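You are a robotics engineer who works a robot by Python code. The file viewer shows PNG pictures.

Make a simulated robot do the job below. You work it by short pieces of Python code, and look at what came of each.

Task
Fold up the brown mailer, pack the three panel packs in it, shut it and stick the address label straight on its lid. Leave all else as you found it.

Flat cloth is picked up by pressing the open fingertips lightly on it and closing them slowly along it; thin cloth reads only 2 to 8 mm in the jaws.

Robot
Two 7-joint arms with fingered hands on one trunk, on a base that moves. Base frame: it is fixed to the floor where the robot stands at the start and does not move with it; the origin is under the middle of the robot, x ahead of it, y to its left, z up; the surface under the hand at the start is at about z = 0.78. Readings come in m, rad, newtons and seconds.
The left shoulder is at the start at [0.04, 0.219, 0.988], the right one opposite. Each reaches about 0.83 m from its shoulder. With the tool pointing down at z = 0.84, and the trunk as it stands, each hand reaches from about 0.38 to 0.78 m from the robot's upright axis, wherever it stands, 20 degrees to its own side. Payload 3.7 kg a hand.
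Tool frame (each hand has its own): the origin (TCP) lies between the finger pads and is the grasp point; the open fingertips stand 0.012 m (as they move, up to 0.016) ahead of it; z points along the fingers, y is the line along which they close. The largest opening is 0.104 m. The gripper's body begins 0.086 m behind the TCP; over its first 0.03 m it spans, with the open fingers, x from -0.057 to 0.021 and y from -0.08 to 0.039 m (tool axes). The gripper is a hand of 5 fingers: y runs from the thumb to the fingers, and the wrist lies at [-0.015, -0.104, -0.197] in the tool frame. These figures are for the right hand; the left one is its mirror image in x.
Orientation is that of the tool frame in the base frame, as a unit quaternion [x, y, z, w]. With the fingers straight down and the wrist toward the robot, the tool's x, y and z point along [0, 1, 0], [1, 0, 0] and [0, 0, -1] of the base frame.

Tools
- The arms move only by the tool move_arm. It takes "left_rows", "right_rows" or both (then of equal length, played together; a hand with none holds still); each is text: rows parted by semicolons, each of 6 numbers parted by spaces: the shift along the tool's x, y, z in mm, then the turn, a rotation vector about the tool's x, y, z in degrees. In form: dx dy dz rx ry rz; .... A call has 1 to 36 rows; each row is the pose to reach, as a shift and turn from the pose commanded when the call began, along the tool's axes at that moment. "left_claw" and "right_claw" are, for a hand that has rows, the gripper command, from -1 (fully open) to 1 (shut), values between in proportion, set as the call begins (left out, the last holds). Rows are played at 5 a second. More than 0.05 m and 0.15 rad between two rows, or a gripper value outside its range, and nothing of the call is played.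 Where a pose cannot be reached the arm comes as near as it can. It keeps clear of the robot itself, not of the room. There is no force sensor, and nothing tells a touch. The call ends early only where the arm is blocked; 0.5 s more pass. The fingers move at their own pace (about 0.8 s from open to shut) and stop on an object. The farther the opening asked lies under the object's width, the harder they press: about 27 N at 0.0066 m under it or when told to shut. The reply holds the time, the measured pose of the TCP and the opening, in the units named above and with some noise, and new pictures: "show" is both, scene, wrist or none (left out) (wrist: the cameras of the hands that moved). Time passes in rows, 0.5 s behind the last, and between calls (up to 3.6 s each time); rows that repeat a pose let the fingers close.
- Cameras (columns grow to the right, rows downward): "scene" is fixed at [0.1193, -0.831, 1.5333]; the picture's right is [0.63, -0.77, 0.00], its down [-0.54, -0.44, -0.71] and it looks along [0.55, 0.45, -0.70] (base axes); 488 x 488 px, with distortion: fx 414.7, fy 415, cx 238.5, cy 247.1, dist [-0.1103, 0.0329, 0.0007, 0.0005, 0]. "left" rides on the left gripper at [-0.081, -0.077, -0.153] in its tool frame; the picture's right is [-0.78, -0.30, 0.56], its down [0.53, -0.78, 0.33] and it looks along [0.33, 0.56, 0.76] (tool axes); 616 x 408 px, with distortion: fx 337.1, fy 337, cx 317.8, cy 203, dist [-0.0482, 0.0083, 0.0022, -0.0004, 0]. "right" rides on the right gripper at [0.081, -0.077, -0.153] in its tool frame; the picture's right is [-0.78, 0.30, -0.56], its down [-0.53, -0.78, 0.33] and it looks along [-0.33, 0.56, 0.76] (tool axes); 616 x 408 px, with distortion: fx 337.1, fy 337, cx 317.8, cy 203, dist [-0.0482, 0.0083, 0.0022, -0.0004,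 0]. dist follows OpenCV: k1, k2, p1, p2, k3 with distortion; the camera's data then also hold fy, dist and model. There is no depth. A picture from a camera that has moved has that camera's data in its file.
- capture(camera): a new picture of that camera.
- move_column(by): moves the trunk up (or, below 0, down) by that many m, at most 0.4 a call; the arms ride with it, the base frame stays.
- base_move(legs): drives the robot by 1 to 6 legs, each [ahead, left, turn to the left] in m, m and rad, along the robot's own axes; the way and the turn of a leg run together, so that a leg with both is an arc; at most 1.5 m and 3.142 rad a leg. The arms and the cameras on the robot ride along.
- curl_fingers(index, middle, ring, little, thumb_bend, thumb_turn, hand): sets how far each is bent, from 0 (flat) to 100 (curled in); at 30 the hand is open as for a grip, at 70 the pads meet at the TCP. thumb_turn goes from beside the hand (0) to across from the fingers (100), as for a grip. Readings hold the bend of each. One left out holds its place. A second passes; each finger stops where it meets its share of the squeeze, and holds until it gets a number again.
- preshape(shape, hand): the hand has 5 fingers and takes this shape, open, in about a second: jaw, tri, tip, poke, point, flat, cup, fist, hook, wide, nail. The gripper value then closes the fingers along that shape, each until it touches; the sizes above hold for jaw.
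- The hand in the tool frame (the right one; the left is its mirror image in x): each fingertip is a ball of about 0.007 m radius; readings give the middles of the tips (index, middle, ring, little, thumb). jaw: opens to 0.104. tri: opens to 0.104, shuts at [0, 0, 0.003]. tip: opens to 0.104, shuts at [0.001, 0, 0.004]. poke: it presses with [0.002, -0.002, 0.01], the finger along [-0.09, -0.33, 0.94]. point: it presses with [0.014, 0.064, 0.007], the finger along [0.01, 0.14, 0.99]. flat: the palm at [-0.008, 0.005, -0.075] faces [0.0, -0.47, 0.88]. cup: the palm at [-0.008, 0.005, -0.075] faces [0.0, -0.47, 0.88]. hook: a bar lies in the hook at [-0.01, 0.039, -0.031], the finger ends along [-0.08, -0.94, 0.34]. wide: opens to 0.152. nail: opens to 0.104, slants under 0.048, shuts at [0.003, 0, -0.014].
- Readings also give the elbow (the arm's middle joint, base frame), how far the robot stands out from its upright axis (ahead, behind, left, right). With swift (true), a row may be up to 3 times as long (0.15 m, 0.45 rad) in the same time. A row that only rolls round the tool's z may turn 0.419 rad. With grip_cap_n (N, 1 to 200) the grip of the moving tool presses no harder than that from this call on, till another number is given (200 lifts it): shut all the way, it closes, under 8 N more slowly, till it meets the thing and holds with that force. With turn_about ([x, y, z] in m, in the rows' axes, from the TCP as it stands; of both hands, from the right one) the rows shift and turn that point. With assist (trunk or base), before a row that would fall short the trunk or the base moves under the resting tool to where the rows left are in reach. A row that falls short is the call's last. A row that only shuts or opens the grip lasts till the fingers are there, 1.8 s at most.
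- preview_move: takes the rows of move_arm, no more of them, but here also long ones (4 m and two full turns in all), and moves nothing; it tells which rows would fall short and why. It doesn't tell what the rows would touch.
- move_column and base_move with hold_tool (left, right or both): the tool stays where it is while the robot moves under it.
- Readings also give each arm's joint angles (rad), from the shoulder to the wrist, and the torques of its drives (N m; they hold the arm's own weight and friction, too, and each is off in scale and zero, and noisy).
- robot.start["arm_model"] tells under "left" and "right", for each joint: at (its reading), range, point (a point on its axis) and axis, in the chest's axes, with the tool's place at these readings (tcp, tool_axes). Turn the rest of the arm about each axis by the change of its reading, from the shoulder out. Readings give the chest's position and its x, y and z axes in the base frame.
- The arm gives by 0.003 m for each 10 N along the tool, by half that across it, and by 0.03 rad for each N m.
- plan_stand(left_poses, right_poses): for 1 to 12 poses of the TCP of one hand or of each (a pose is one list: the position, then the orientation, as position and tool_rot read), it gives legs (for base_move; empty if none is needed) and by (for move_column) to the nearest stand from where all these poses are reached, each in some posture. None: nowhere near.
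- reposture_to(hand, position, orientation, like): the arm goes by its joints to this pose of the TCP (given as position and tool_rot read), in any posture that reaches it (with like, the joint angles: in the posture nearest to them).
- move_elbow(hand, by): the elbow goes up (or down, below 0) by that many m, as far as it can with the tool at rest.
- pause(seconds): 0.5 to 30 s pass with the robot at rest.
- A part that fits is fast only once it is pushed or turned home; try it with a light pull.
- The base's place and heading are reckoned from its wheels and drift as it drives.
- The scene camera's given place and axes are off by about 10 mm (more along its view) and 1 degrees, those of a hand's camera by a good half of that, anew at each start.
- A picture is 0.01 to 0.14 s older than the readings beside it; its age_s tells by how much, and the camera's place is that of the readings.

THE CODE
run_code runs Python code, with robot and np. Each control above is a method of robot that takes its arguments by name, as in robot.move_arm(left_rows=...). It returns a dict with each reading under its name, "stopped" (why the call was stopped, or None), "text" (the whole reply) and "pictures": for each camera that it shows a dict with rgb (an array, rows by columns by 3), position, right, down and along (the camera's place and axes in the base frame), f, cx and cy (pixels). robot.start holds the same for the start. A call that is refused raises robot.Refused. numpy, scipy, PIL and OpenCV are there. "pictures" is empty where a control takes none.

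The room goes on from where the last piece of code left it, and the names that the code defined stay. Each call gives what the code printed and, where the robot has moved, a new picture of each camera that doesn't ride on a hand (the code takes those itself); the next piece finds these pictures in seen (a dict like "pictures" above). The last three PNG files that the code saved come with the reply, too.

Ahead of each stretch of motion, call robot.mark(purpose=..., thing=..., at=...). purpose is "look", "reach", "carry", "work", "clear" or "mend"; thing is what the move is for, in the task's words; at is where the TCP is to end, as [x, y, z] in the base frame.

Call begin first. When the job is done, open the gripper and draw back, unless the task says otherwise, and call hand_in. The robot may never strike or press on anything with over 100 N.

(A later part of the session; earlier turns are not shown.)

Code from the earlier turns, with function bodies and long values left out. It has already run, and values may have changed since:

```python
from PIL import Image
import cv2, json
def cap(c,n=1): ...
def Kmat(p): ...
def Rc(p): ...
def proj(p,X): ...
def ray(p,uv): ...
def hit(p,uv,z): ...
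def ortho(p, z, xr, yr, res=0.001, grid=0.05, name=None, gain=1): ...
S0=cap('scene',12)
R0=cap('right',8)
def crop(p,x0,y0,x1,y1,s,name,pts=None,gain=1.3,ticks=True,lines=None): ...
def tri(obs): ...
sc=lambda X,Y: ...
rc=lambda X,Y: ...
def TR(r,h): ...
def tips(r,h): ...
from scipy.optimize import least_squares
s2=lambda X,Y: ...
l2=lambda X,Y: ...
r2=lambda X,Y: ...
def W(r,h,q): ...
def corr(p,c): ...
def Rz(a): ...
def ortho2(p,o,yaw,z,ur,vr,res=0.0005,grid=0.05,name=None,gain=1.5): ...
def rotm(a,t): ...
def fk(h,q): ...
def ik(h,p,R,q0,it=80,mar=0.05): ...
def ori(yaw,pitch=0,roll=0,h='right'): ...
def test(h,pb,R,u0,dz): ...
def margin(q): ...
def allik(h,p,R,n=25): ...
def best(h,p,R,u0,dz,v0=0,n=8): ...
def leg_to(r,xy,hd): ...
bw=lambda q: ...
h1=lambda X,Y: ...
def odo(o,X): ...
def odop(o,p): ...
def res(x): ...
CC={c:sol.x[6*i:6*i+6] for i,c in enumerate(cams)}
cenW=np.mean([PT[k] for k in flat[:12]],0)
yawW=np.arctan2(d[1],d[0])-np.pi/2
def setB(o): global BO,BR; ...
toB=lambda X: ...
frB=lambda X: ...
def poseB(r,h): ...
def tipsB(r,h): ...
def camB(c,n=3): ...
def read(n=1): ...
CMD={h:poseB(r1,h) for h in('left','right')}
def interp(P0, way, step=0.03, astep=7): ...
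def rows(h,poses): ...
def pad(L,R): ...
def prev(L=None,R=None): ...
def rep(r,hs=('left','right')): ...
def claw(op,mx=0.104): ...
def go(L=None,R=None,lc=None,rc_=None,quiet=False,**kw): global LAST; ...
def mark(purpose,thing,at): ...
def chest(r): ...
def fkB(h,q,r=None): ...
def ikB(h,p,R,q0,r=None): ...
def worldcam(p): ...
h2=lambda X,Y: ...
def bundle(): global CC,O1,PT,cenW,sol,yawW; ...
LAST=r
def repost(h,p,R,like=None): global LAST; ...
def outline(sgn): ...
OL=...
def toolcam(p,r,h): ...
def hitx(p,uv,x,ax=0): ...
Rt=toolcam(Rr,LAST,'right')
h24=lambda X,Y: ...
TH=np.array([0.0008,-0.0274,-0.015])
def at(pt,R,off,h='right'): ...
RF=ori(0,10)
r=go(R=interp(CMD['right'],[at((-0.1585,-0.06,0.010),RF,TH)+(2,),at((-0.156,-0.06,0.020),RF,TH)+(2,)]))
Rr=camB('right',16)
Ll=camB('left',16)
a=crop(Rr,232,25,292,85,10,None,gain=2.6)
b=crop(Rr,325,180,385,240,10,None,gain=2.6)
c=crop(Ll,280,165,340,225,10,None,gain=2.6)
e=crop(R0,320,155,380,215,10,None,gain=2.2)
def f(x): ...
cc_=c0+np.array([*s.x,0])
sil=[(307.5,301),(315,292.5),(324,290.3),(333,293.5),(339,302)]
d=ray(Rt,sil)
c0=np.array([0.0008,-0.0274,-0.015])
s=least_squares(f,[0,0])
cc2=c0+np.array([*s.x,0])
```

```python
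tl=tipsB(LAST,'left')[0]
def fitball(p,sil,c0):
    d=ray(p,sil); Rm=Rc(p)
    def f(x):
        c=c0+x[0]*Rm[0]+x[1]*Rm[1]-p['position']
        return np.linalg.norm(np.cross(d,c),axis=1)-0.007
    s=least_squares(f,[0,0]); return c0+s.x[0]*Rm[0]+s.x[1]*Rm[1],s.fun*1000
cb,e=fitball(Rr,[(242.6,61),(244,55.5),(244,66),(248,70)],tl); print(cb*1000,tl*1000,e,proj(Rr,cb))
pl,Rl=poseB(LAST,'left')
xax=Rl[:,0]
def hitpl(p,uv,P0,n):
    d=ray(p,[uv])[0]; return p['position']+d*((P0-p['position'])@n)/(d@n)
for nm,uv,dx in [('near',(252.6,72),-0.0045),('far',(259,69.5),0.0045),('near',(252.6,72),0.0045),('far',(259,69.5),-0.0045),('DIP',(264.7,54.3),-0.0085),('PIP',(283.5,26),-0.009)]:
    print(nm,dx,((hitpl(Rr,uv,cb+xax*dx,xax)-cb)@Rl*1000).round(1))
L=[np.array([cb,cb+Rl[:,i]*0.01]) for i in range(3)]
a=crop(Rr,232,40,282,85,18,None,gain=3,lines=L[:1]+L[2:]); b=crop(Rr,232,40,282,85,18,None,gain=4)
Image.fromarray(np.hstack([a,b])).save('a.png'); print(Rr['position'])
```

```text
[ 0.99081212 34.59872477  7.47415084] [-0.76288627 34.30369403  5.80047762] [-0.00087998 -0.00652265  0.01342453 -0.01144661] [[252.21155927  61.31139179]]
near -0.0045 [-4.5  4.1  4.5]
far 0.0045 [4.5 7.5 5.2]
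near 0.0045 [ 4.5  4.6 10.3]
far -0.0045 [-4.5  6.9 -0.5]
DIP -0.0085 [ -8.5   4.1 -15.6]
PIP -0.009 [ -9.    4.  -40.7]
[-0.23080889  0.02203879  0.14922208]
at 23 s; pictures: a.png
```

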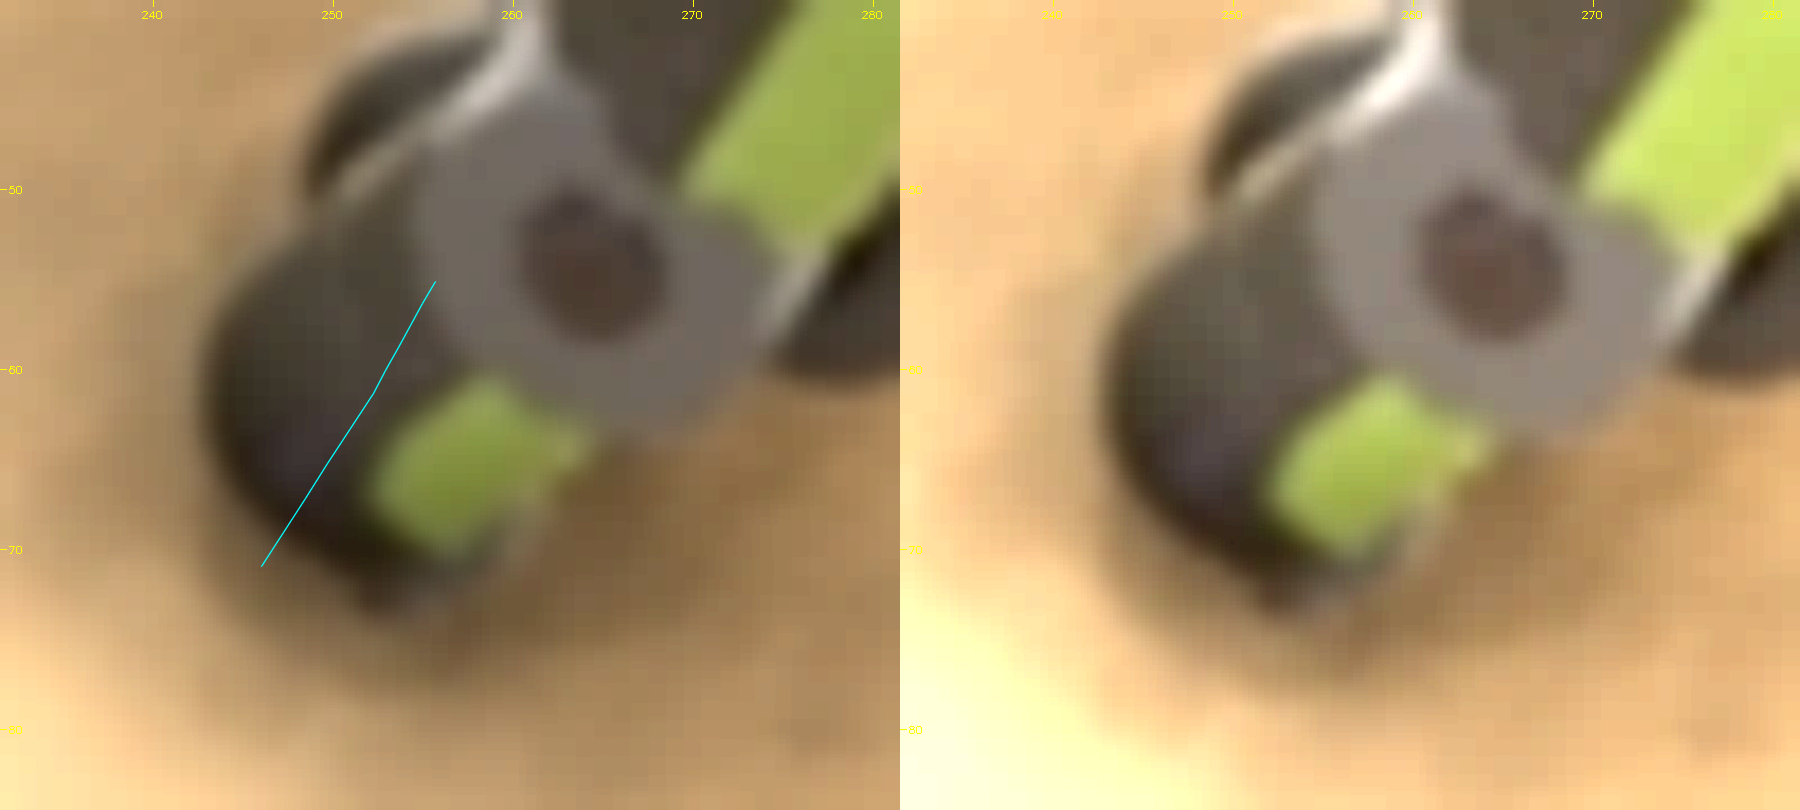

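```python
def Tm(R=np.eye(3),t=(0,0,0)):
    M=np.eye(4); M[:3,:3]=R; M[:3,3]=t; return M
def hinge(p,ax,deg):
    R=rotm(ax,np.radians(deg)); p=np.array(p,float)/1000; return Tm(R,p-R@p)
def mir(P,s): return [(a,b*s) for a,b in P]
PAN={'base':(None,None,None,[(-80.5,-139),(-80.5,139),(80.5,139),(80.5,-139)]),
'front':('base',(-80.5,0,0),(0,1,0),[(-80.5,-134),(-158.5,-134),(-158.5,134),(-80.5,134)]),
'back':('base',(80.5,0,0),(0,-1,0),[(80.5,-134),(158.5,-134),(158.5,134),(80.5,134)]),
'lid':('back',(158.5,0,0),(0,-1,0),[(158.5,-126.5),(317,-126.5),(317,126.5),(158.5,126.5)]),
'tuck':('lid',(317,0,0),(0,-1,0),[(317,-122),(370,-122),(383,-117),(388,-104),(388,104),(383,117),(370,122),(317,122)])}
for s,n in((1,'L'),(-1,'R')):
    PAN['fe'+n]=('front',(0,134*s,0),(s,0,0),mir([(-84,134),(-156,134),(-153,187),(-141,212),(-84,212)],s))
    PAN['be'+n]=('back',(0,134*s,0),(s,0,0),mir([(84,134),(156,134),(153,187),(141,212),(84,212)],s))
    PAN['out'+n]=('base',(0,139*s,0),(s,0,0),mir([(-82,139),(-82,215),(82,215),(82,139)],s))
    PAN['top'+n]=('out'+n,(0,215*s,0),(s,0,0),mir([(-80,215),(-78,222),(78,222),(80,215)],s))
    PAN['in'+n]=('top'+n,(0,222*s,0),(s,0,0),mir([(-78,222),(-75.5,298),(75.5,298),(78,222)],s))
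    PAN['dust'+n]=('lid',(0,126.5*s,0),(s,0,0),mir([(161,126.5),(162,138),(167,151),(185,173),(229,196),(286,196),(310,126.5)],s))
BX=dict(u=0.,v=0.,yaw=0.,z=0.,tilt=0.,roll=0.); BX.update({k:0. for k in PAN if k!='base'})
def frames(b):
    F={'base':Tm(Rz(np.radians(b['yaw']))@rotm([0,1,0],np.radians(b['tilt']))@rotm([1,0,0],np.radians(b['roll'])),(b['u']/1000,b['v']/1000,b['z']/1000))}
    for k,(par,p,ax,poly) in PAN.items():
        if par: F[k]=F[par]@hinge(p,ax,b[k])
    return F
def bpt(b,k,q,F=None):
    F=F or frames(b); q=np.atleast_2d(np.array(q,float))
    if q.shape[1]==2: q=np.c_[q,np.zeros(len(q))]
    return q/1000@F[k][:3,:3].T+F[k][:3,3]
def blines(b):
    F=frames(b); return [bpt(b,k,PAN[k][3]+PAN[k][3][:1],F) for k in PAN]
def fitbox(obs,keys,b0=None):
    b=dict(b0 or BX)
    def f(x):
        for k,v in zip(keys,x): b[k]=v
        F=frames(b); return np.concatenate([proj(p,bpt(b,k,q,F))[0]-uv for p,k,q,uv in obs])
    s=least_squares(f,[b[k] for k in keys],loss='soft_l1'); f(s.x)
    print({k:round(b[k],1) for k in keys},'res',np.round(s.fun,1).tolist()); return b
# automatic in-plane fit against the first picture
S0B=dict(corr(S0,CC['scene'])); S0B['position']=(S0B['position']-cenW)@Rz(yawW); S0B['right'],S0B['down'],S0B['along']=Rc(corr(S0,CC['scene']))@Rz(yawW)
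def flatfit(S,panels,b0=None):
    b=dict(b0 or BX); z=dict(b); z.update({k:0. for k in z}); P=[]
    for k in panels:
        poly=np.array(PAN[k][3],float)
        for i in range(len(poly)):
            a,c=poly[i],poly[(i+1)%len(poly)]; n=int(np.linalg.norm(c-a)/4)+1; nr=np.array([-(c-a)[1],(c-a)[0]])/np.linalg.norm(c-a)
            for t in np.linspace(0,1,n):
                for o in(-3,-1.5,0,1.5,3): P.append(a+(c-a)*t+nr*o)
    P=np.array(P)
    def feat(p): a=p['rgb'].astype(np.float32); return cv2.GaussianBlur((a[...,0]-a[...,1])/(a.sum(2)+1)*300,(0,0),1.0)
    from scipy.ndimage import map_coordinates as mc
    f0,f1=feat(S0B),feat(S); uv=proj(S0B,bpt(z,'base',P)); ref=mc(f0,uv.T[::-1],order=1,mode='nearest')
    def f(x):
        b['u'],b['v'],b['yaw']=x; uv=proj(S,bpt(b,'base',P)); return mc(f1,uv.T[::-1],order=1,mode='nearest')-ref
    s=least_squares(f,[b['u'],b['v'],b['yaw']],loss='cauchy',f_scale=2,diff_step=None,x_scale=[1,1,.2]); f(s.x); print(s.x.round(2),np.median(np.abs(s.fun)).round(2)); return b
Ss=camB('scene',4); BX=flatfit(Ss,['dustR','beR','inR','feL','inL','tuck','dustL'])
crop(Ss,85,235,385,488,4,'a.png',lines=blines(BX),gain=1.6)
```

```text
[3.43 1.23 0.96] 0.48
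at 23 s; pictures: a.png
```

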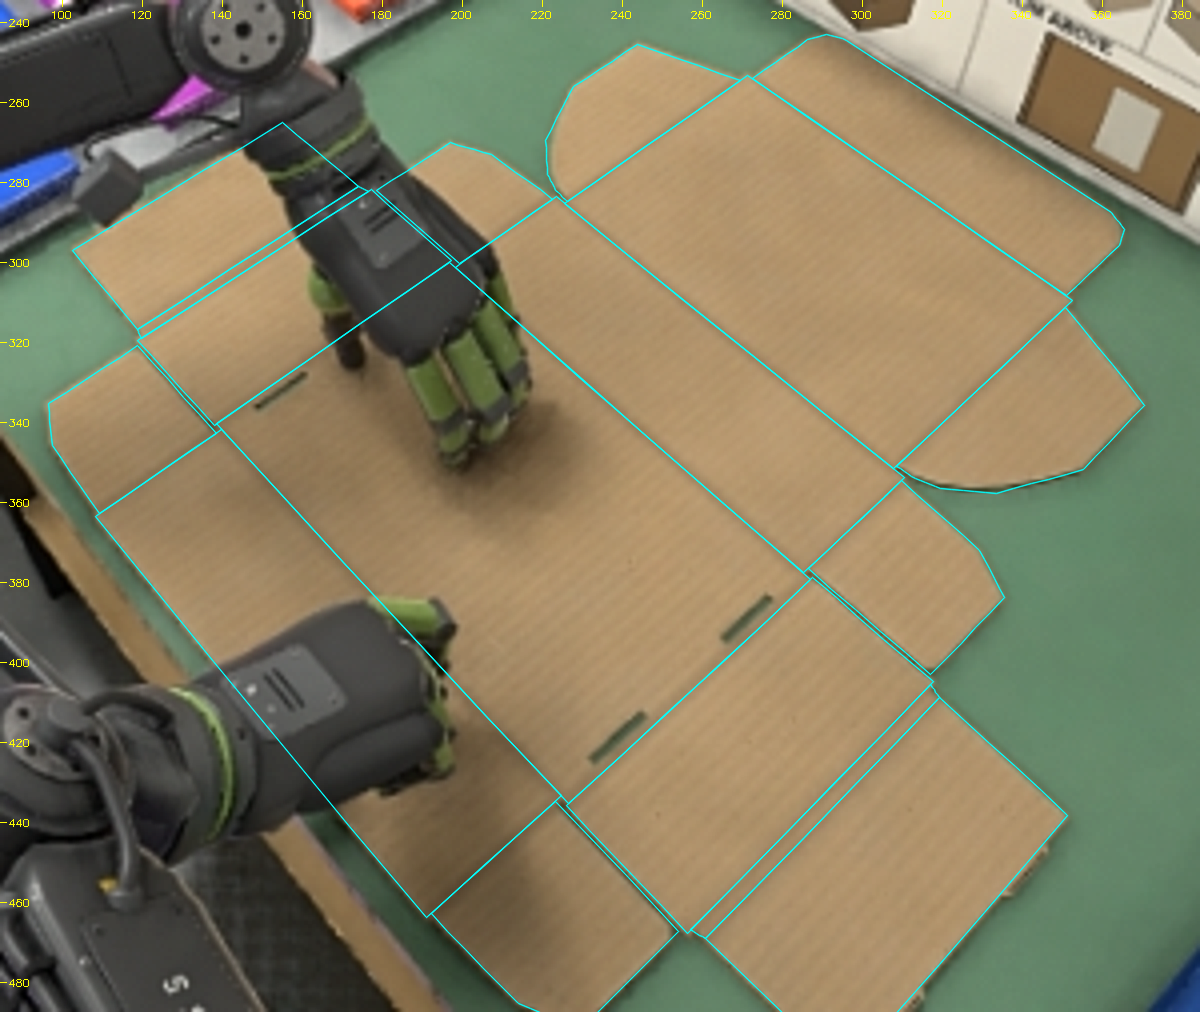

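```python
mark('work','brown mailer',(-0.042,0.076,0.0075))
HLR=ori(-86,0,0,'left'); RF=ori(0,25)
Lp=interp(CMD['left'],[((-0.042,0.076,0.0072),HLR,5)])
Rp=interp(CMD['right'],[at((-0.214,-0.06,0.018),RF,TH)+(5,),at((-0.214,-0.06,-0.012),RF,TH)+(2,)])
prev(Lp,Rp)
r=go(L=Lp,R=Rp)
Ss=camB('scene',3); b=dict(BX); b['u']-=42; b['yaw']=0; BX=flatfit(Ss,['dustR','beR','inR','feL','inL','tuck','dustL'],b)
Rr=camB('right',3); crop(Rr,0,0,616,408,2,'a.png',gain=1.7,lines=blines(BX))
```

```text
every row is in reach
left fingertips at the last pose, as now bent (base frame): [[0.395, -0.447, 0.787], [0.412, -0.447, 0.788], [0.428, -0.45, 0.791], [0.444, -0.452, 0.804], [0.407, -0.363, 0.788]]
right fingertips at the last pose, as now bent (base frame): [[0.265, -0.525, 0.794], [0.222, -0.529, 0.813], [0.214, -0.544, 0.817], [0.208, -0.554, 0.823], [0.215, -0.517, 0.772]]
left p [-41.5  77.6   8.9] err [0.5 1.6 1.7] [-0.1 -0.4  0.1] open 0.0691 q [ 1.08  0.36 -0.85  1.15  1.44 -1.41 -0.94] elb [-291.  318.  154.]
   tips [[-43.9, 35.2, 5.2], [-27.6, 37.5, 5.9], [-11.3, 36.4, 9.8], [4.1, 36.9, 22.3], [-43.0, 120.1, 5.6]] tq [13.   1.   1.1  2.6  0.3 -0.4 -0.1]
right p [-184.3  -61.1  -14.5] err [-1.4 -0.3 -0.4] [-0.   0.   0.1] open 0.0407 q [ 1.13  0.54 -1.8   2.27 -0.08 -1.72  1.75] elb [-316. -362.  159.]
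   tips [[-165.3, -59.9, 9.8], [-207.9, -70.2, 27.9], [-213.3, -86.2, 32.1], [-217.7, -97.6, 37.8], [-216.2, -59.7, -13.2]] tq [11.  -0.1  4.9  2.5 -1.  -0.1  0. ]
[-32.61   0.63   1.02] 7.83
at 25 s; pictures: scene, a.png
```

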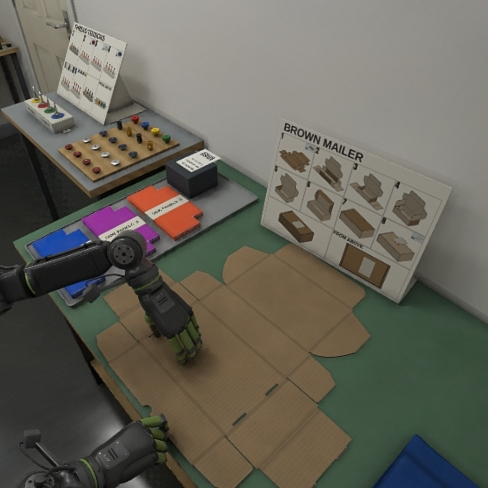

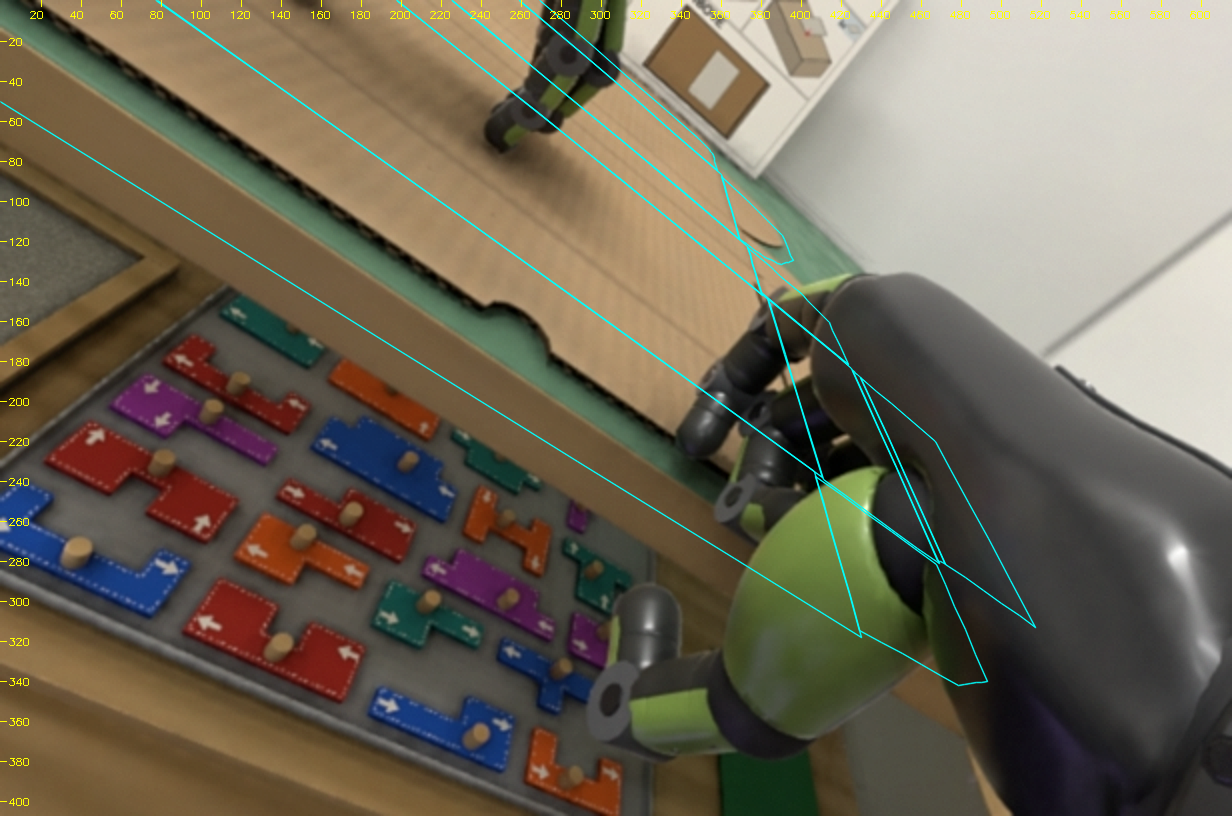

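```python
mark('mend','brown mailer',(-0.034,0.06,0.006))
HLR=ori(-85,0,0,'left')
Lp=interp(CMD['left'],[((-0.036,0.074,0.018),HLR,1),((0.008,0.06,0.018),HLR,3),((0.008,0.06,0.006),HLR,2),((0.008,0.06,0.006),HLR,1),((-0.034,0.06,0.006),ori(-86,0,0,'left'),6)])
r=go(L=Lp,lc=-1)
Ss=camB('scene',3)
def refit(S,guesses,pan=['dustR','beR','inR','feL','inL','tuck','dustL']):
    for g in guesses:
        b=dict(BX); b.update(g); yield flatfit(S,pan,b)
bs=list(refit(Ss,[dict(u=3,yaw=1),dict(u=-20,yaw=.5),dict(u=-38,yaw=0)]))
```

```text
left p [-31.8  61.6   9.5] err [2.2 1.6 3.5] [-0.8 -0.5  0.2] open 0.0986 q [ 1.1   0.31 -0.87  1.07  1.44 -1.38 -0.96] elb [-282.  303.  158.]
   tips [[-33.3, 2.0, 7.6], [-17.3, 3.5, 7.2], [0.9, 3.7, 10.4], [15.4, 7.9, 29.7], [-35.8, 121.0, 7.5]] tq [14.2  1.   1.6  3.   0.4 -0.5 -0.2]
[3.4  1.19 0.96] 0.52
[3.4  1.19 0.96] 0.52
[-32.33   0.42   1.06] 7.74
at 28 s; pictures: scene
```

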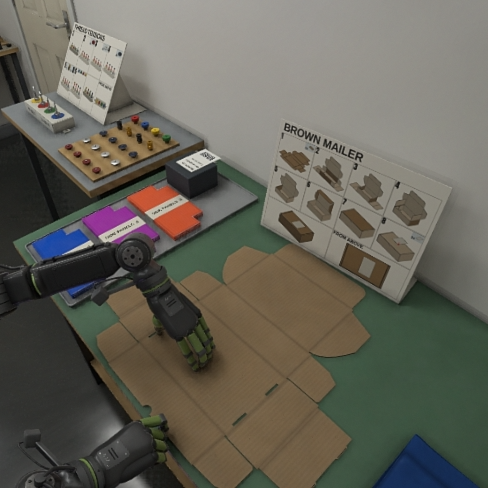

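```python
BX=bs[0]
IX=np.array([0.0012,0.0274,-0.014])
mark('reach','brown mailer side flaps',(0.06,0.26,0.0))
r=go(L=interp(CMD['left'],[((-0.02,0.09,0.035),ori(-78,0,0,'left'),2)]),R=interp(CMD['right'],[at((-0.205,-0.07,0.03),ori(0,20),TH)+(2,)]),quiet=True)
r=robot.preshape(shape='nail',hand='left'); LAST=r
RP=ori(0,-10); LP=ori(0,-10,0,'left')
Lp=interp(CMD['left'],[at((0.089,0.26,0.03),LP,IX,'left')+(10,),at((0.089,0.26,0.012),LP,IX,'left')+(2,)])
Rp=interp(CMD['right'],[at((0.098,-0.26,0.03),RP,IX)+(10,),at((0.098,-0.26,0.012),RP,IX)+(2,)])
prev(Lp,Rp)
```

```text
every row is in reach
left fingertips at the last pose, as now bent (base frame): [[0.586, -0.245, 0.774], [0.536, -0.227, 0.832], [0.535, -0.211, 0.837], [0.536, -0.199, 0.843], [0.472, -0.228, 0.795]]
right fingertips at the last pose, as now bent (base frame): [[0.497, -0.759, 0.796], [0.472, -0.766, 0.835], [0.467, -0.781, 0.843], [0.466, -0.792, 0.85], [0.443, -0.752, 0.807]]
at 31 s; pictures: scene
```

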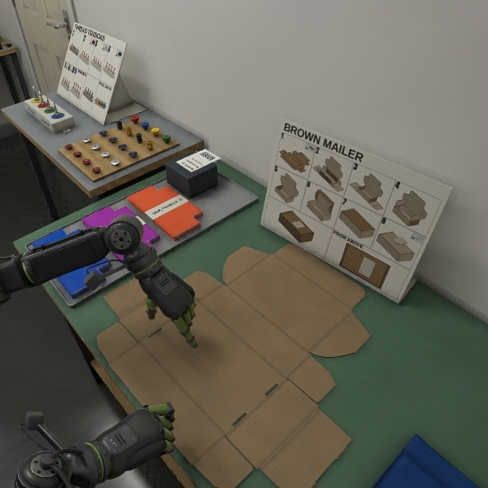

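```python
Lp=interp(CMD['left'],[at((0.089,0.26,0.03),LP,IX,'left')+(10,),at((0.089,0.26,0.014),LP,IX,'left')+(2,)])
r=go(L=Lp,R=Rp,lc=claw(0.040)); print(r['left_fingertips'],r['left_bend'],r['right_fingertips'])
Rr=camB('right',3); Ll=camB('left',3)
a=crop(Ll,200,100,450,350,3,None,gain=1.7,lines=blines(BX),pts=tipsB(r,'left')); b=crop(Rr,200,100,450,350,3,None,gain=1.7,lines=blines(BX),pts=tipsB(r,'right'))
Image.fromarray(np.hstack([a,b])).save('a.png')
```

```text
left p [ 59.6 262.4   5.3] err [0.1 1.2 0.4] [ 0.   0.  -0.2] open 0.0409 q [ 1.17  0.49 -0.91  0.98  0.86 -1.28  0.34] elb [-292.  357.  185.]
   tips [[89.7, 260.8, 14.1], [63.6, 272.0, 52.4], [61.9, 288.0, 60.9], [62.4, 299.8, 66.1], [34.9, 261.7, 24.3]] tq [17.2  3.9  2.8  4.2 -0.   0.4 -0.1]
right p [  69.2 -261.5    1.9] err [ 0.6 -0.3 -1. ] [ 0.3 -0.1  0.1] open 0.0407 q [ 1.41  0.51 -1.46  0.85  1.28 -1.05  0.38] elb [-286. -351.  238.]
   tips [[98.6, -260.3, 11.0], [74.0, -270.7, 50.2], [72.1, -286.8, 56.7], [71.7, -298.2, 63.8], [43.8, -260.1, 21.2]] tq [18.5  0.9  4.5  0.8 -0.2  0.6  0.1]
[[-0.0015, 0.0281, -0.0139], [0.0096, -0.0043, -0.047], [0.0256, -0.0075, -0.0551], [0.0375, -0.0079, -0.0603], [-0.0007, -0.0277, -0.0144]] [64.0, 93.0, 95.0, 96.0, 43.0, 100.0] [[0.0012, 0.0274, -0.014], [-0.009, -0.0036, -0.0484], [-0.025, -0.0067, -0.0545], [-0.0364, -0.0083, -0.0615], [0.0015, -0.0284, -0.0146]]
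at 34 s; pictures: scene, a.png
```

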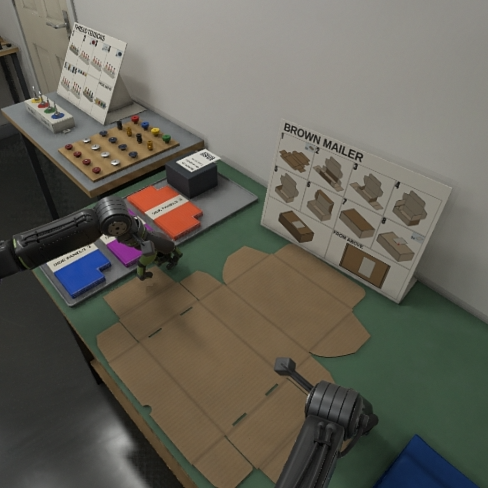

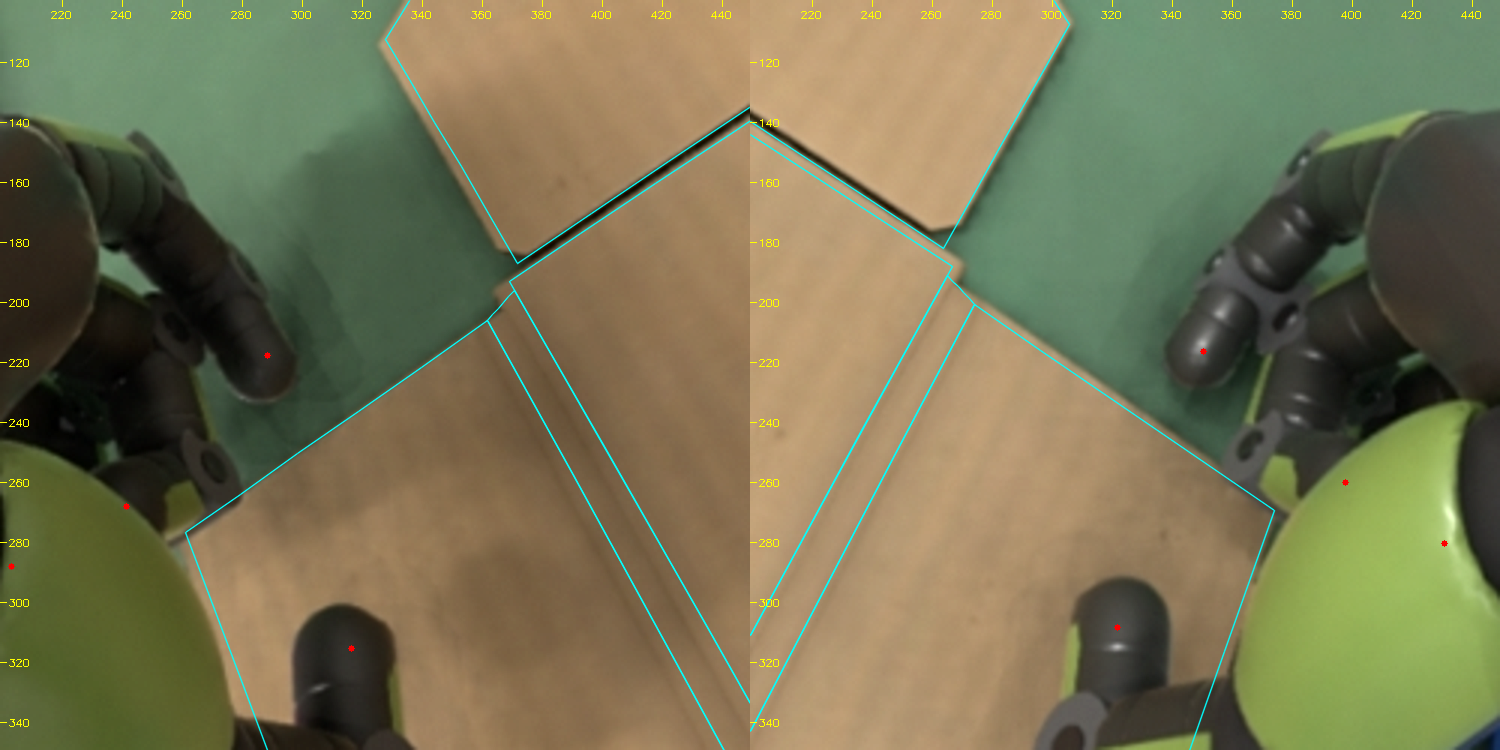

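```python
mark('work','brown mailer',at((0.041,0.26,0.004),LP,IX,'left')[0])
Lp=interp(CMD['left'],[at((0.087,0.26,0.0035),LP,IX,'left')+(2,),at((0.080,0.26,0.0035),LP,IX,'left')+(2,),at((0.041,0.26,0.0035),LP,IX,'left')+(6,)])
Rp=interp(CMD['right'],[at((0.096,-0.26,0.0045),RP,IX)+(2,),at((0.086,-0.26,0.0045),RP,IX)+(2,),at((0.041,-0.26,0.0045),RP,IX)+(6,)])
r=go(L=Lp,R=Rp)
Ss=camB('scene',3)
bs=list(refit(Ss,[dict(u=3,yaw=1),dict(u=-20,yaw=.5),dict(u=-40,yaw=0)],['dustR','feL','tuck','dustL','front']))
Rr=camB('right',3); Ll=camB('left',3)
a=crop(Ll,200,100,450,350,3,None,gain=1.7,lines=blines(bs[2])); b=crop(Rr,200,100,450,350,3,None,gain=1.7,lines=blines(bs[2]))
Image.fromarray(np.hstack([a,b])).save('a.png')
```

```text
left p [ 10.1 263.3  -5.3] err [-1.4  2.1  0.3] [-0.  -0.1 -0.1] open 0.0403 q [ 1.05  0.63 -0.89  1.29  0.85 -1.34  0.48] elb [-327.  393.  162.]
   tips [[39.1, 262.4, 3.8], [14.0, 272.9, 41.8], [12.3, 288.9, 50.3], [12.8, 300.8, 55.5], [-13.4, 262.6, 14.6]] tq [15.9  4.1  3.4  3.2 -0.   0.2 -0.2]
right p [  11.2 -262.3   -4.6] err [-0.4 -1.1 -0. ] [ 0.2 -0.1  0.1] open 0.0412 q [ 1.4   0.71 -1.52  1.25  1.2  -1.07  0.62] elb [-321. -408.  243.]
   tips [[40.2, -261.0, 3.2], [15.9, -271.5, 43.7], [13.9, -287.5, 50.2], [13.6, -298.9, 57.3], [-14.3, -260.9, 14.7]] tq [16.5  0.4  5.8  0.2 -0.2  0.4 -0. ]
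[17.32 14.47 -0.07] 5.76
[-41.95   2.02   0.05] 0.52
[-41.95   2.02   0.05] 0.52
at 36 s; pictures: scene, a.png
```

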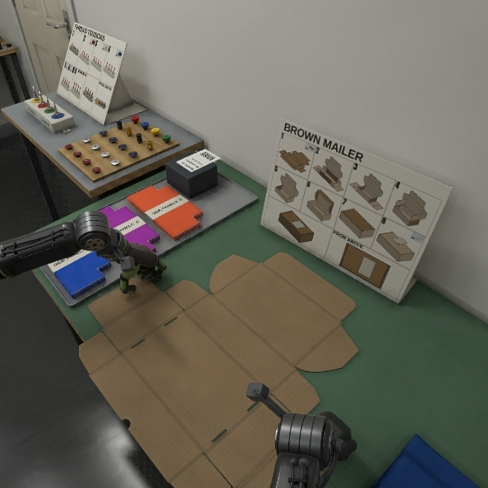

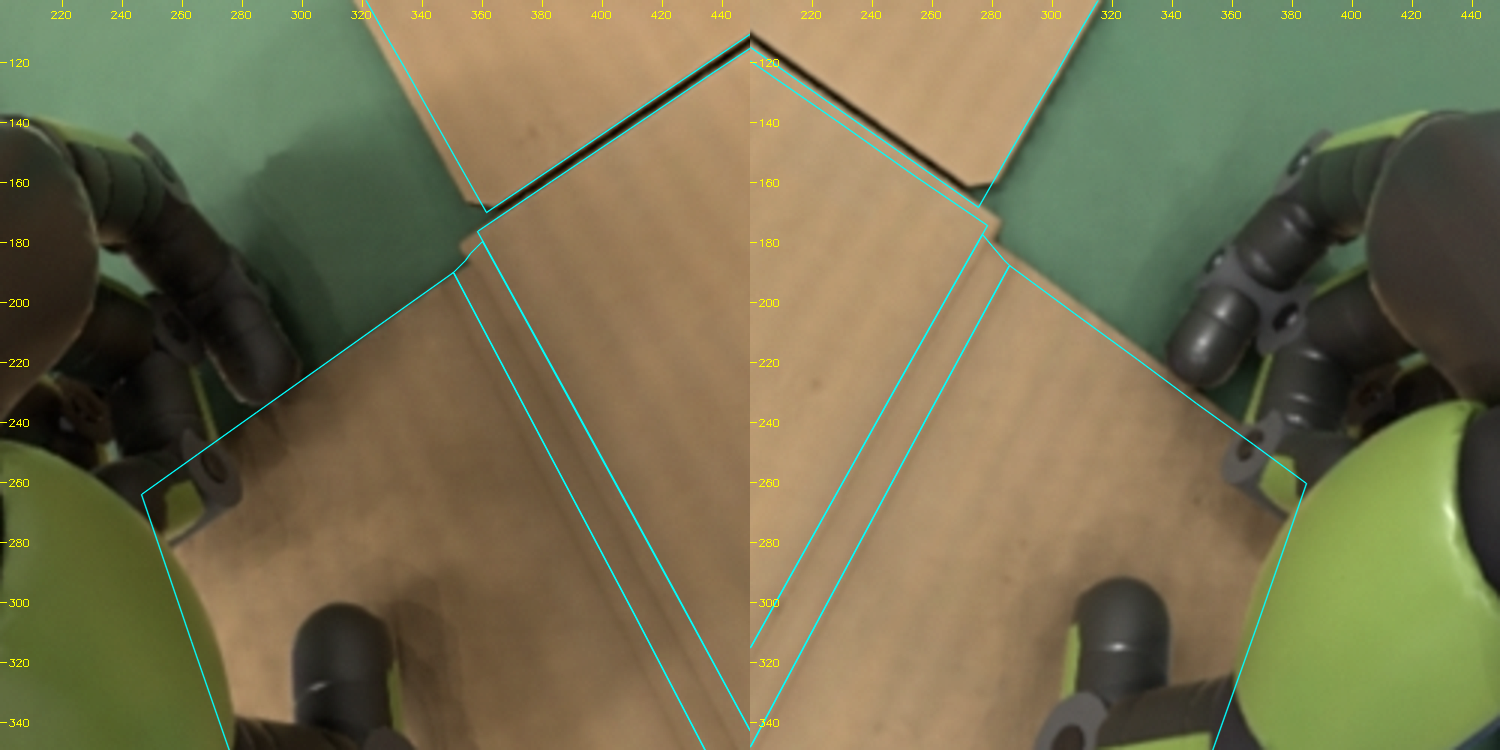

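```python
BX=bs[2]
TH=np.array([0.0012,-0.028,-0.0147])
def onpanel(b,k,q,ang,off):
    # point at (q) on panel k with its crease at ang, off mm from the inner face (negative: outside)
    bb=dict(b); bb[k]=ang; return bpt(bb,k,[q[0],q[1],off])[0]
mark('reach','brown mailer front wall',at((-0.19,-0.06,-0.012),RF,TH)[0])
HLR=ori(-85,0,0,'left'); RF=ori(0,25)
Lp=interp(CMD['left'],[at((0.043,0.255,0.02),LP,IX,'left')+(1,),((-0.03,0.067,0.035),HLR,10),((-0.03,0.067,0.014),HLR,2),((-0.03,0.067,0.0055),HLR,3)])
Rp=interp(CMD['right'],[at((0.043,-0.255,0.02),RP,IX)+(1,),at((-0.20,-0.075,0.035),ori(0,22),TH)+(9,),at((-0.216,-0.06,0.015),RF,TH)+(1,),at((-0.216,-0.06,-0.0125),RF,TH)+(2,),at((-0.19,-0.06,-0.0125),RF,TH)+(3,)])
print(len(Lp),len(Rp)); prev(Lp,Rp)
r=go(L=Lp,R=Rp,lc=-1)
Rr=camB('right',3); crop(Rr,0,0,616,408,1.6,'a.png',gain=1.7,lines=blines(BX))
```

```text
17 16
every row is in reach
left fingertips at the last pose, as now bent (base frame): [[0.413, -0.443, 0.803], [0.424, -0.412, 0.836], [0.44, -0.41, 0.844], [0.452, -0.41, 0.85], [0.415, -0.389, 0.804]]
right fingertips at the last pose, as now bent (base frame): [[0.29, -0.528, 0.794], [0.247, -0.532, 0.813], [0.238, -0.547, 0.817], [0.233, -0.558, 0.823], [0.239, -0.521, 0.772]]
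left p [-32.3  68.    6.7] err [-2.3  1.   1.2] [ 0.1 -0.2  0. ] open 0.1037 q [ 1.11  0.33 -0.89  1.08  1.45 -1.38 -0.94] elb [-285.  308.  160.]
   tips [[-27.9, 10.7, 4.4], [-23.3, 73.0, 53.8], [-7.7, 77.6, 62.0], [4.1, 79.0, 67.2], [-36.9, 127.6, 5.2]] tq [15.9  0.5  2.4  3.3  0.7  0.1 -0.2]
right p [-159.   -61.3  -13.8] err [-0.6 -0.1  0.2] [ 0.  -0.1 -0.1] open 0.0409 q [ 1.15  0.55 -1.78  2.2  -0.04 -1.64  1.74] elb [-318. -364.  164.]
   tips [[-139.6, -60.0, 9.2], [-182.8, -70.3, 28.5], [-188.3, -86.2, 32.7], [-192.7, -97.6, 38.4], [-190.9, -59.7, -12.6]] tq [11.6  0.7  5.1  2.4 -1.1 -0.1  0. ]
at 40 s; pictures: scene, a.png
```

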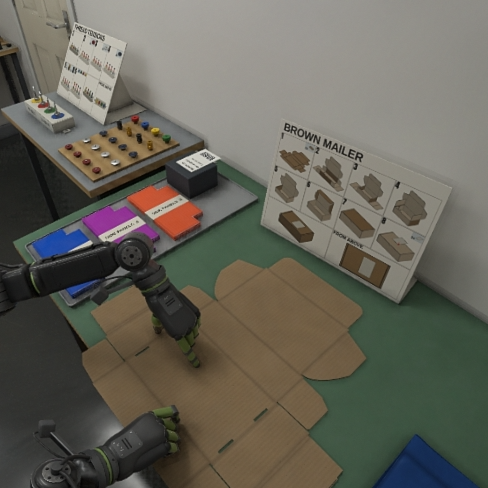

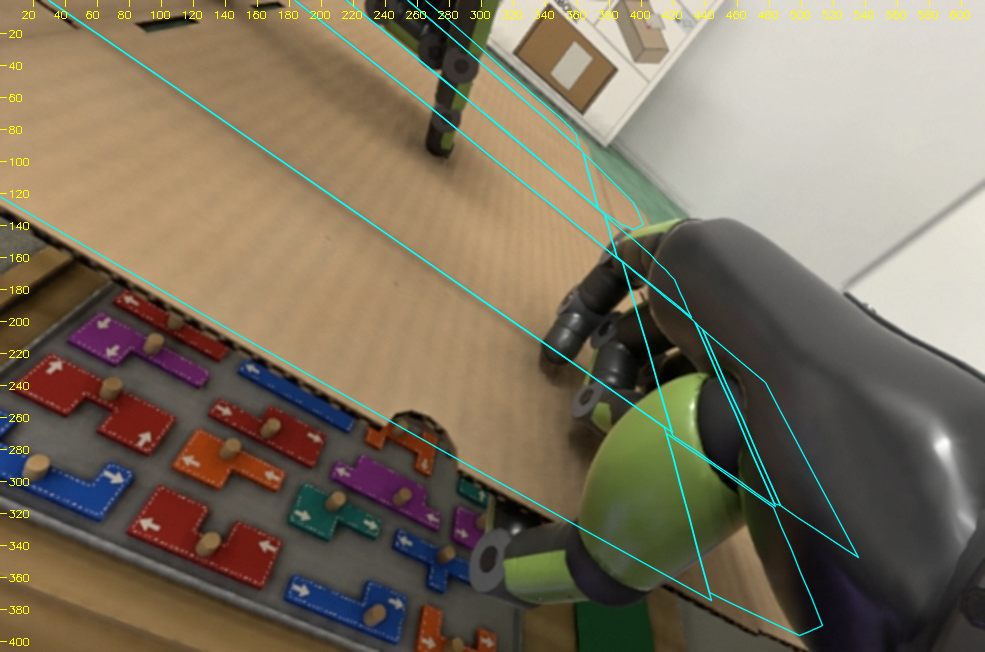

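```python
def fw(ang,pitch): return at(onpanel(BX,'front',(-147,-62),ang,-10),ori(0,pitch),TH)
mark('work','brown mailer front wall',fw(110,15)[0])
Rp=interp(CMD['right'],[fw(a,25-10*a/110)+(1,) for a in range(10,111,10)])
Lp=interp(CMD['left'],[((-0.03,0.067,0.0035),HLR,1)])
r=go(L=Lp,R=Rp); print(r['right_fingertips'])
S110=camB('scene',3); R110=camB('right',3)
r=go(R=interp(CMD['right'],[fw(a,15)+(1,) for a in(98,86,72)]))
Ss=camB('scene',3); Rr=camB('right',3)
b=dict(BX); b['front']=110; a1=crop(S110,60,280,280,488,3.5,None,lines=blines(b)[:2],gain=1.6); a2=crop(R110,0,0,616,408,1.784,None,lines=blines(b)[:2],gain=1.6)
b['front']=90; b1=crop(Ss,60,280,280,488,3.5,None,lines=blines(b)[:2],gain=1.6); b2=crop(Rr,0,0,616,408,1.784,None,lines=blines(b)[:2],gain=1.6)
def hs(*a):
    H=max(x.shape[0] for x in a); return np.hstack([np.pad(x,((0,H-x.shape[0]),(0,0),(0,0))) for x in a])
Image.fromarray(np.vstack([hs(a1,a2),hs(b1,b2)])).save('a.png')
```

```text
left p [-29.7  68.5   7.8] err [0.3 1.5 4.3] [-0.1 -0.4  0.4] open 0.0913 q [ 1.11  0.33 -0.89  1.08  1.45 -1.38 -0.94] elb [-284.  309.  154.]
   tips [[-25.4, 12.5, 5.0], [-20.9, 73.8, 54.9], [-5.3, 78.5, 63.1], [6.5, 80.0, 68.4], [-34.6, 125.1, 6.4]] tq [13.7  0.6  1.2  3.3  0.8 -0.3 -0.1]
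right p [-79.6 -62.3  58.8] err [-1.4 -1.  -0.1] [-0.1  0.  -0. ] open 0.0413 q [ 1.36  0.54 -1.53  1.98  0.48 -1.47  1.47] elb [-293. -363.  225.]
   tips [[-56.5, -60.9, 78.1], [-95.6, -71.2, 104.7], [-100.2, -87.2, 109.8], [-103.6, -98.5, 116.2], [-111.7, -59.3, 66.3]] tq [15.7 -0.2  7.4  0.9 -1.6  0.6  0.3]
[[0.0013, 0.0273, -0.0126], [-0.009, -0.0036, -0.0484], [-0.025, -0.0067, -0.0545], [-0.0364, -0.0083, -0.0615], [0.0029, -0.0291, -0.0155]]
right p [-123.2  -61.8   53.2] err [-1.6 -0.5  0. ] [-0.1  0.  -0.2] open 0.0404 q [ 1.33  0.56 -1.55  2.13  0.43 -1.58  1.55] elb [-300. -365.  215.]
   tips [[-100.1, -60.5, 72.5], [-139.2, -70.6, 99.1], [-143.9, -86.6, 104.2], [-147.3, -98.0, 110.6], [-154.7, -59.8, 60.1]] tq [13.6 -0.6  6.1  0.9 -0.9  0.1 -0. ]
at 44 s; pictures: scene, a.png
```

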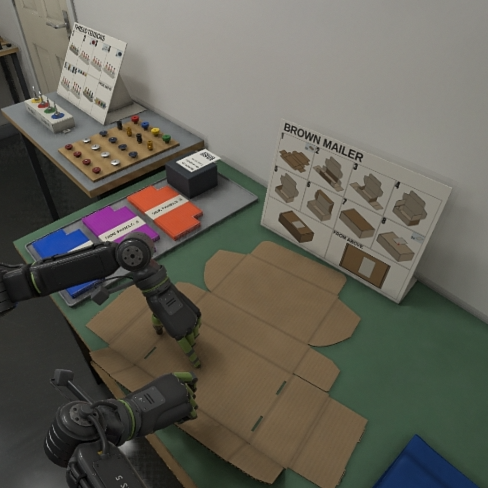

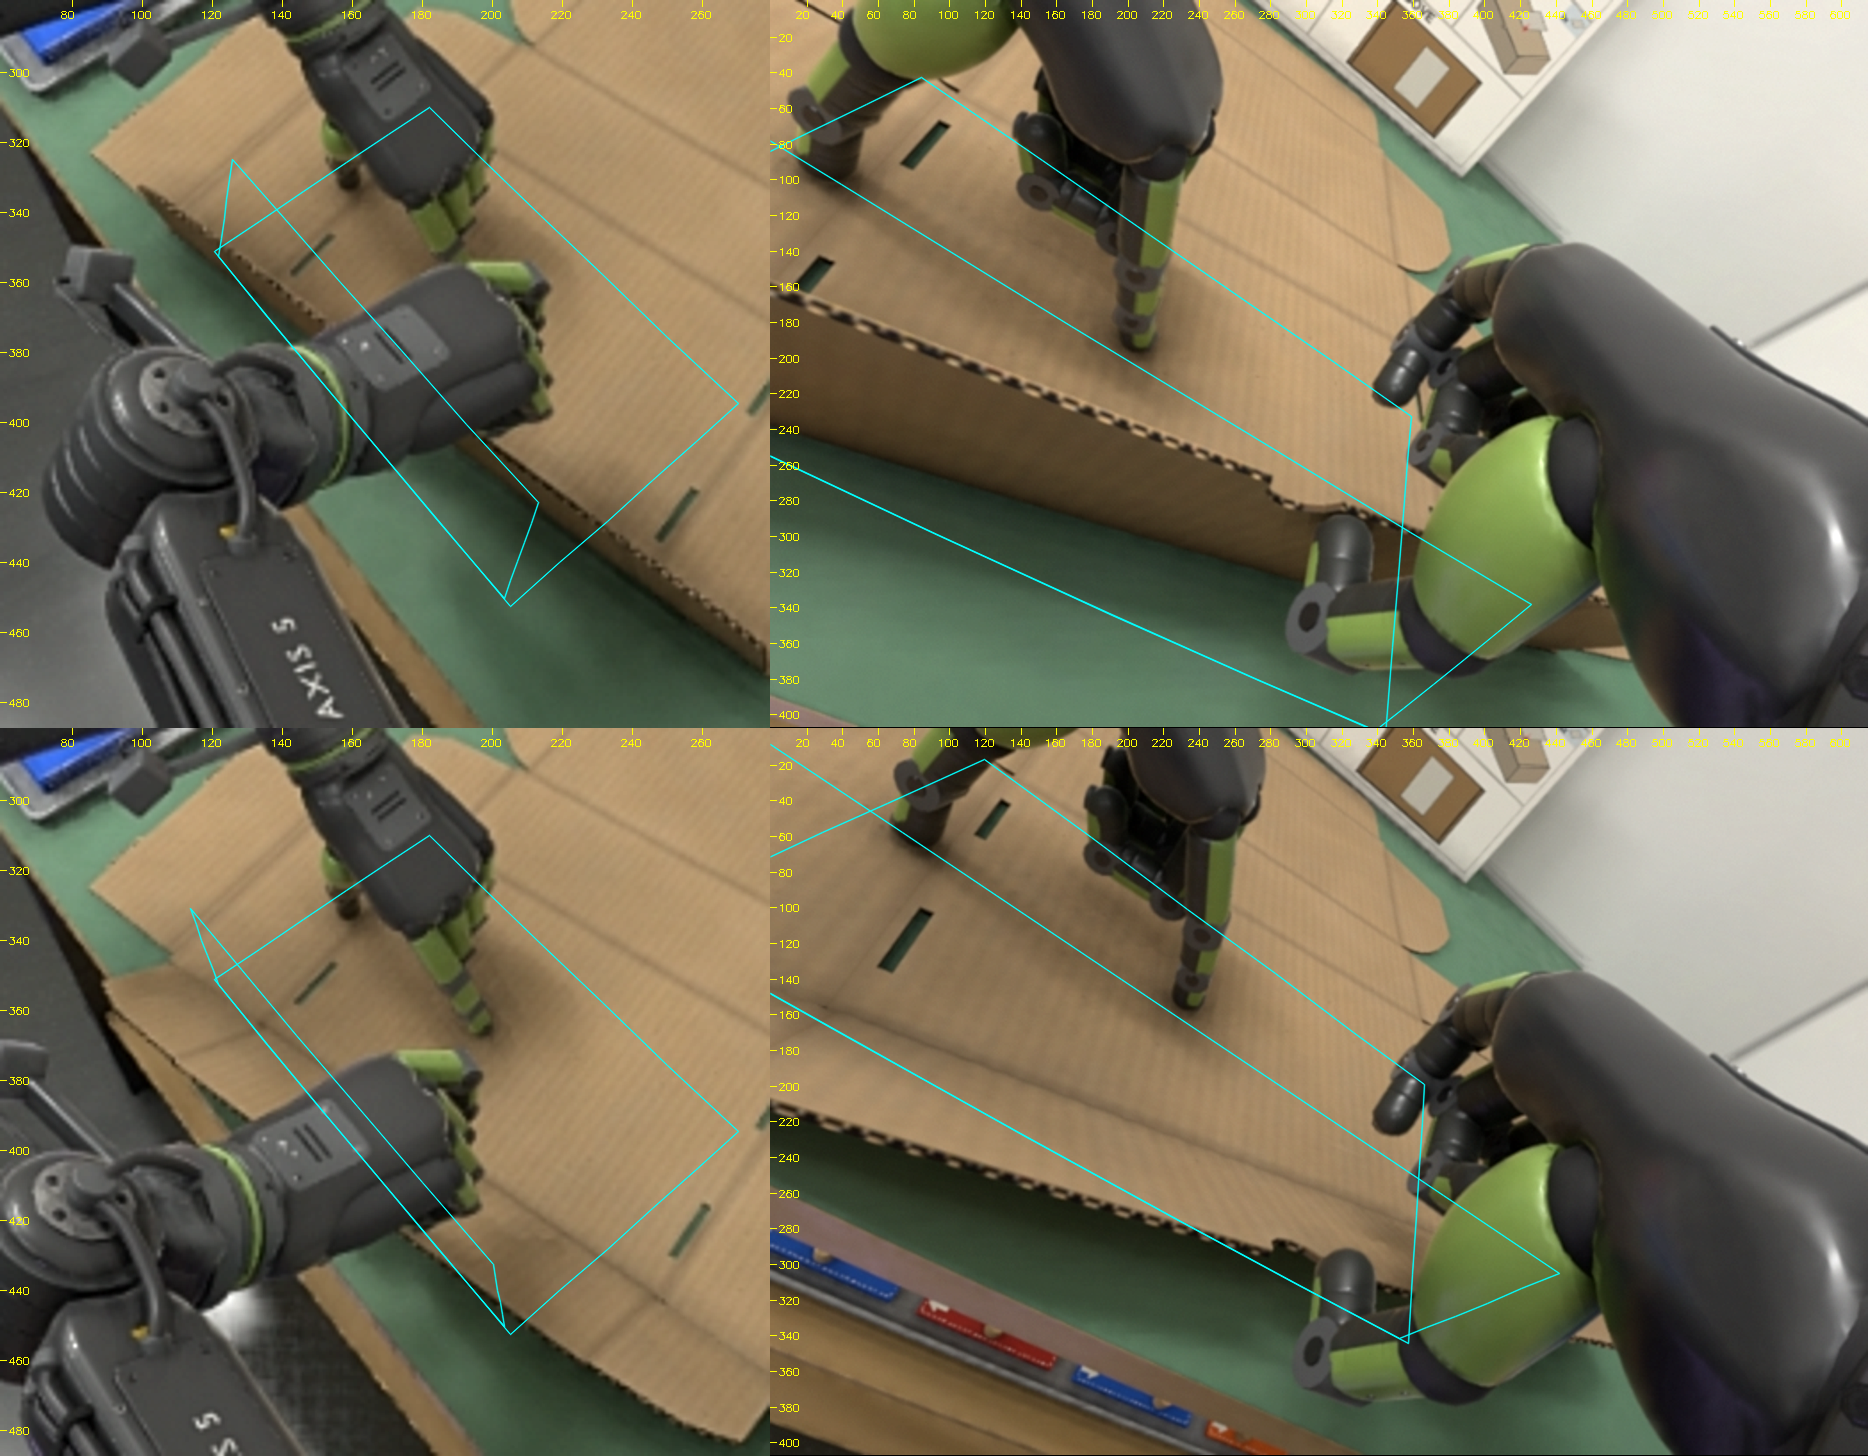

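```python
bs=list(refit(Ss,[dict(u=-5,v=-35,yaw=12),dict(u=-10,v=-30,yaw=10),dict(u=-15,v=-40,yaw=13)],['dustR','beR','inR','tuck','dustL']))
b2_=list(refit(S110,[dict(bs[0])],['dustR','beR','inR','tuck','dustL']))[0]
b=dict(bs[0]); b['front']=40
crop(Ss,60,225,390,488,4.5,'a.png',lines=blines(b),gain=1.6)
```

```text
[ -6.7  -20.36  12.93] 0.59
[ -6.7  -20.36  12.93] 0.59
[ -6.7  -20.36  12.93] 0.59
[-12.02 -20.97  11.12] 0.51
at 44 s; pictures: a.png
```

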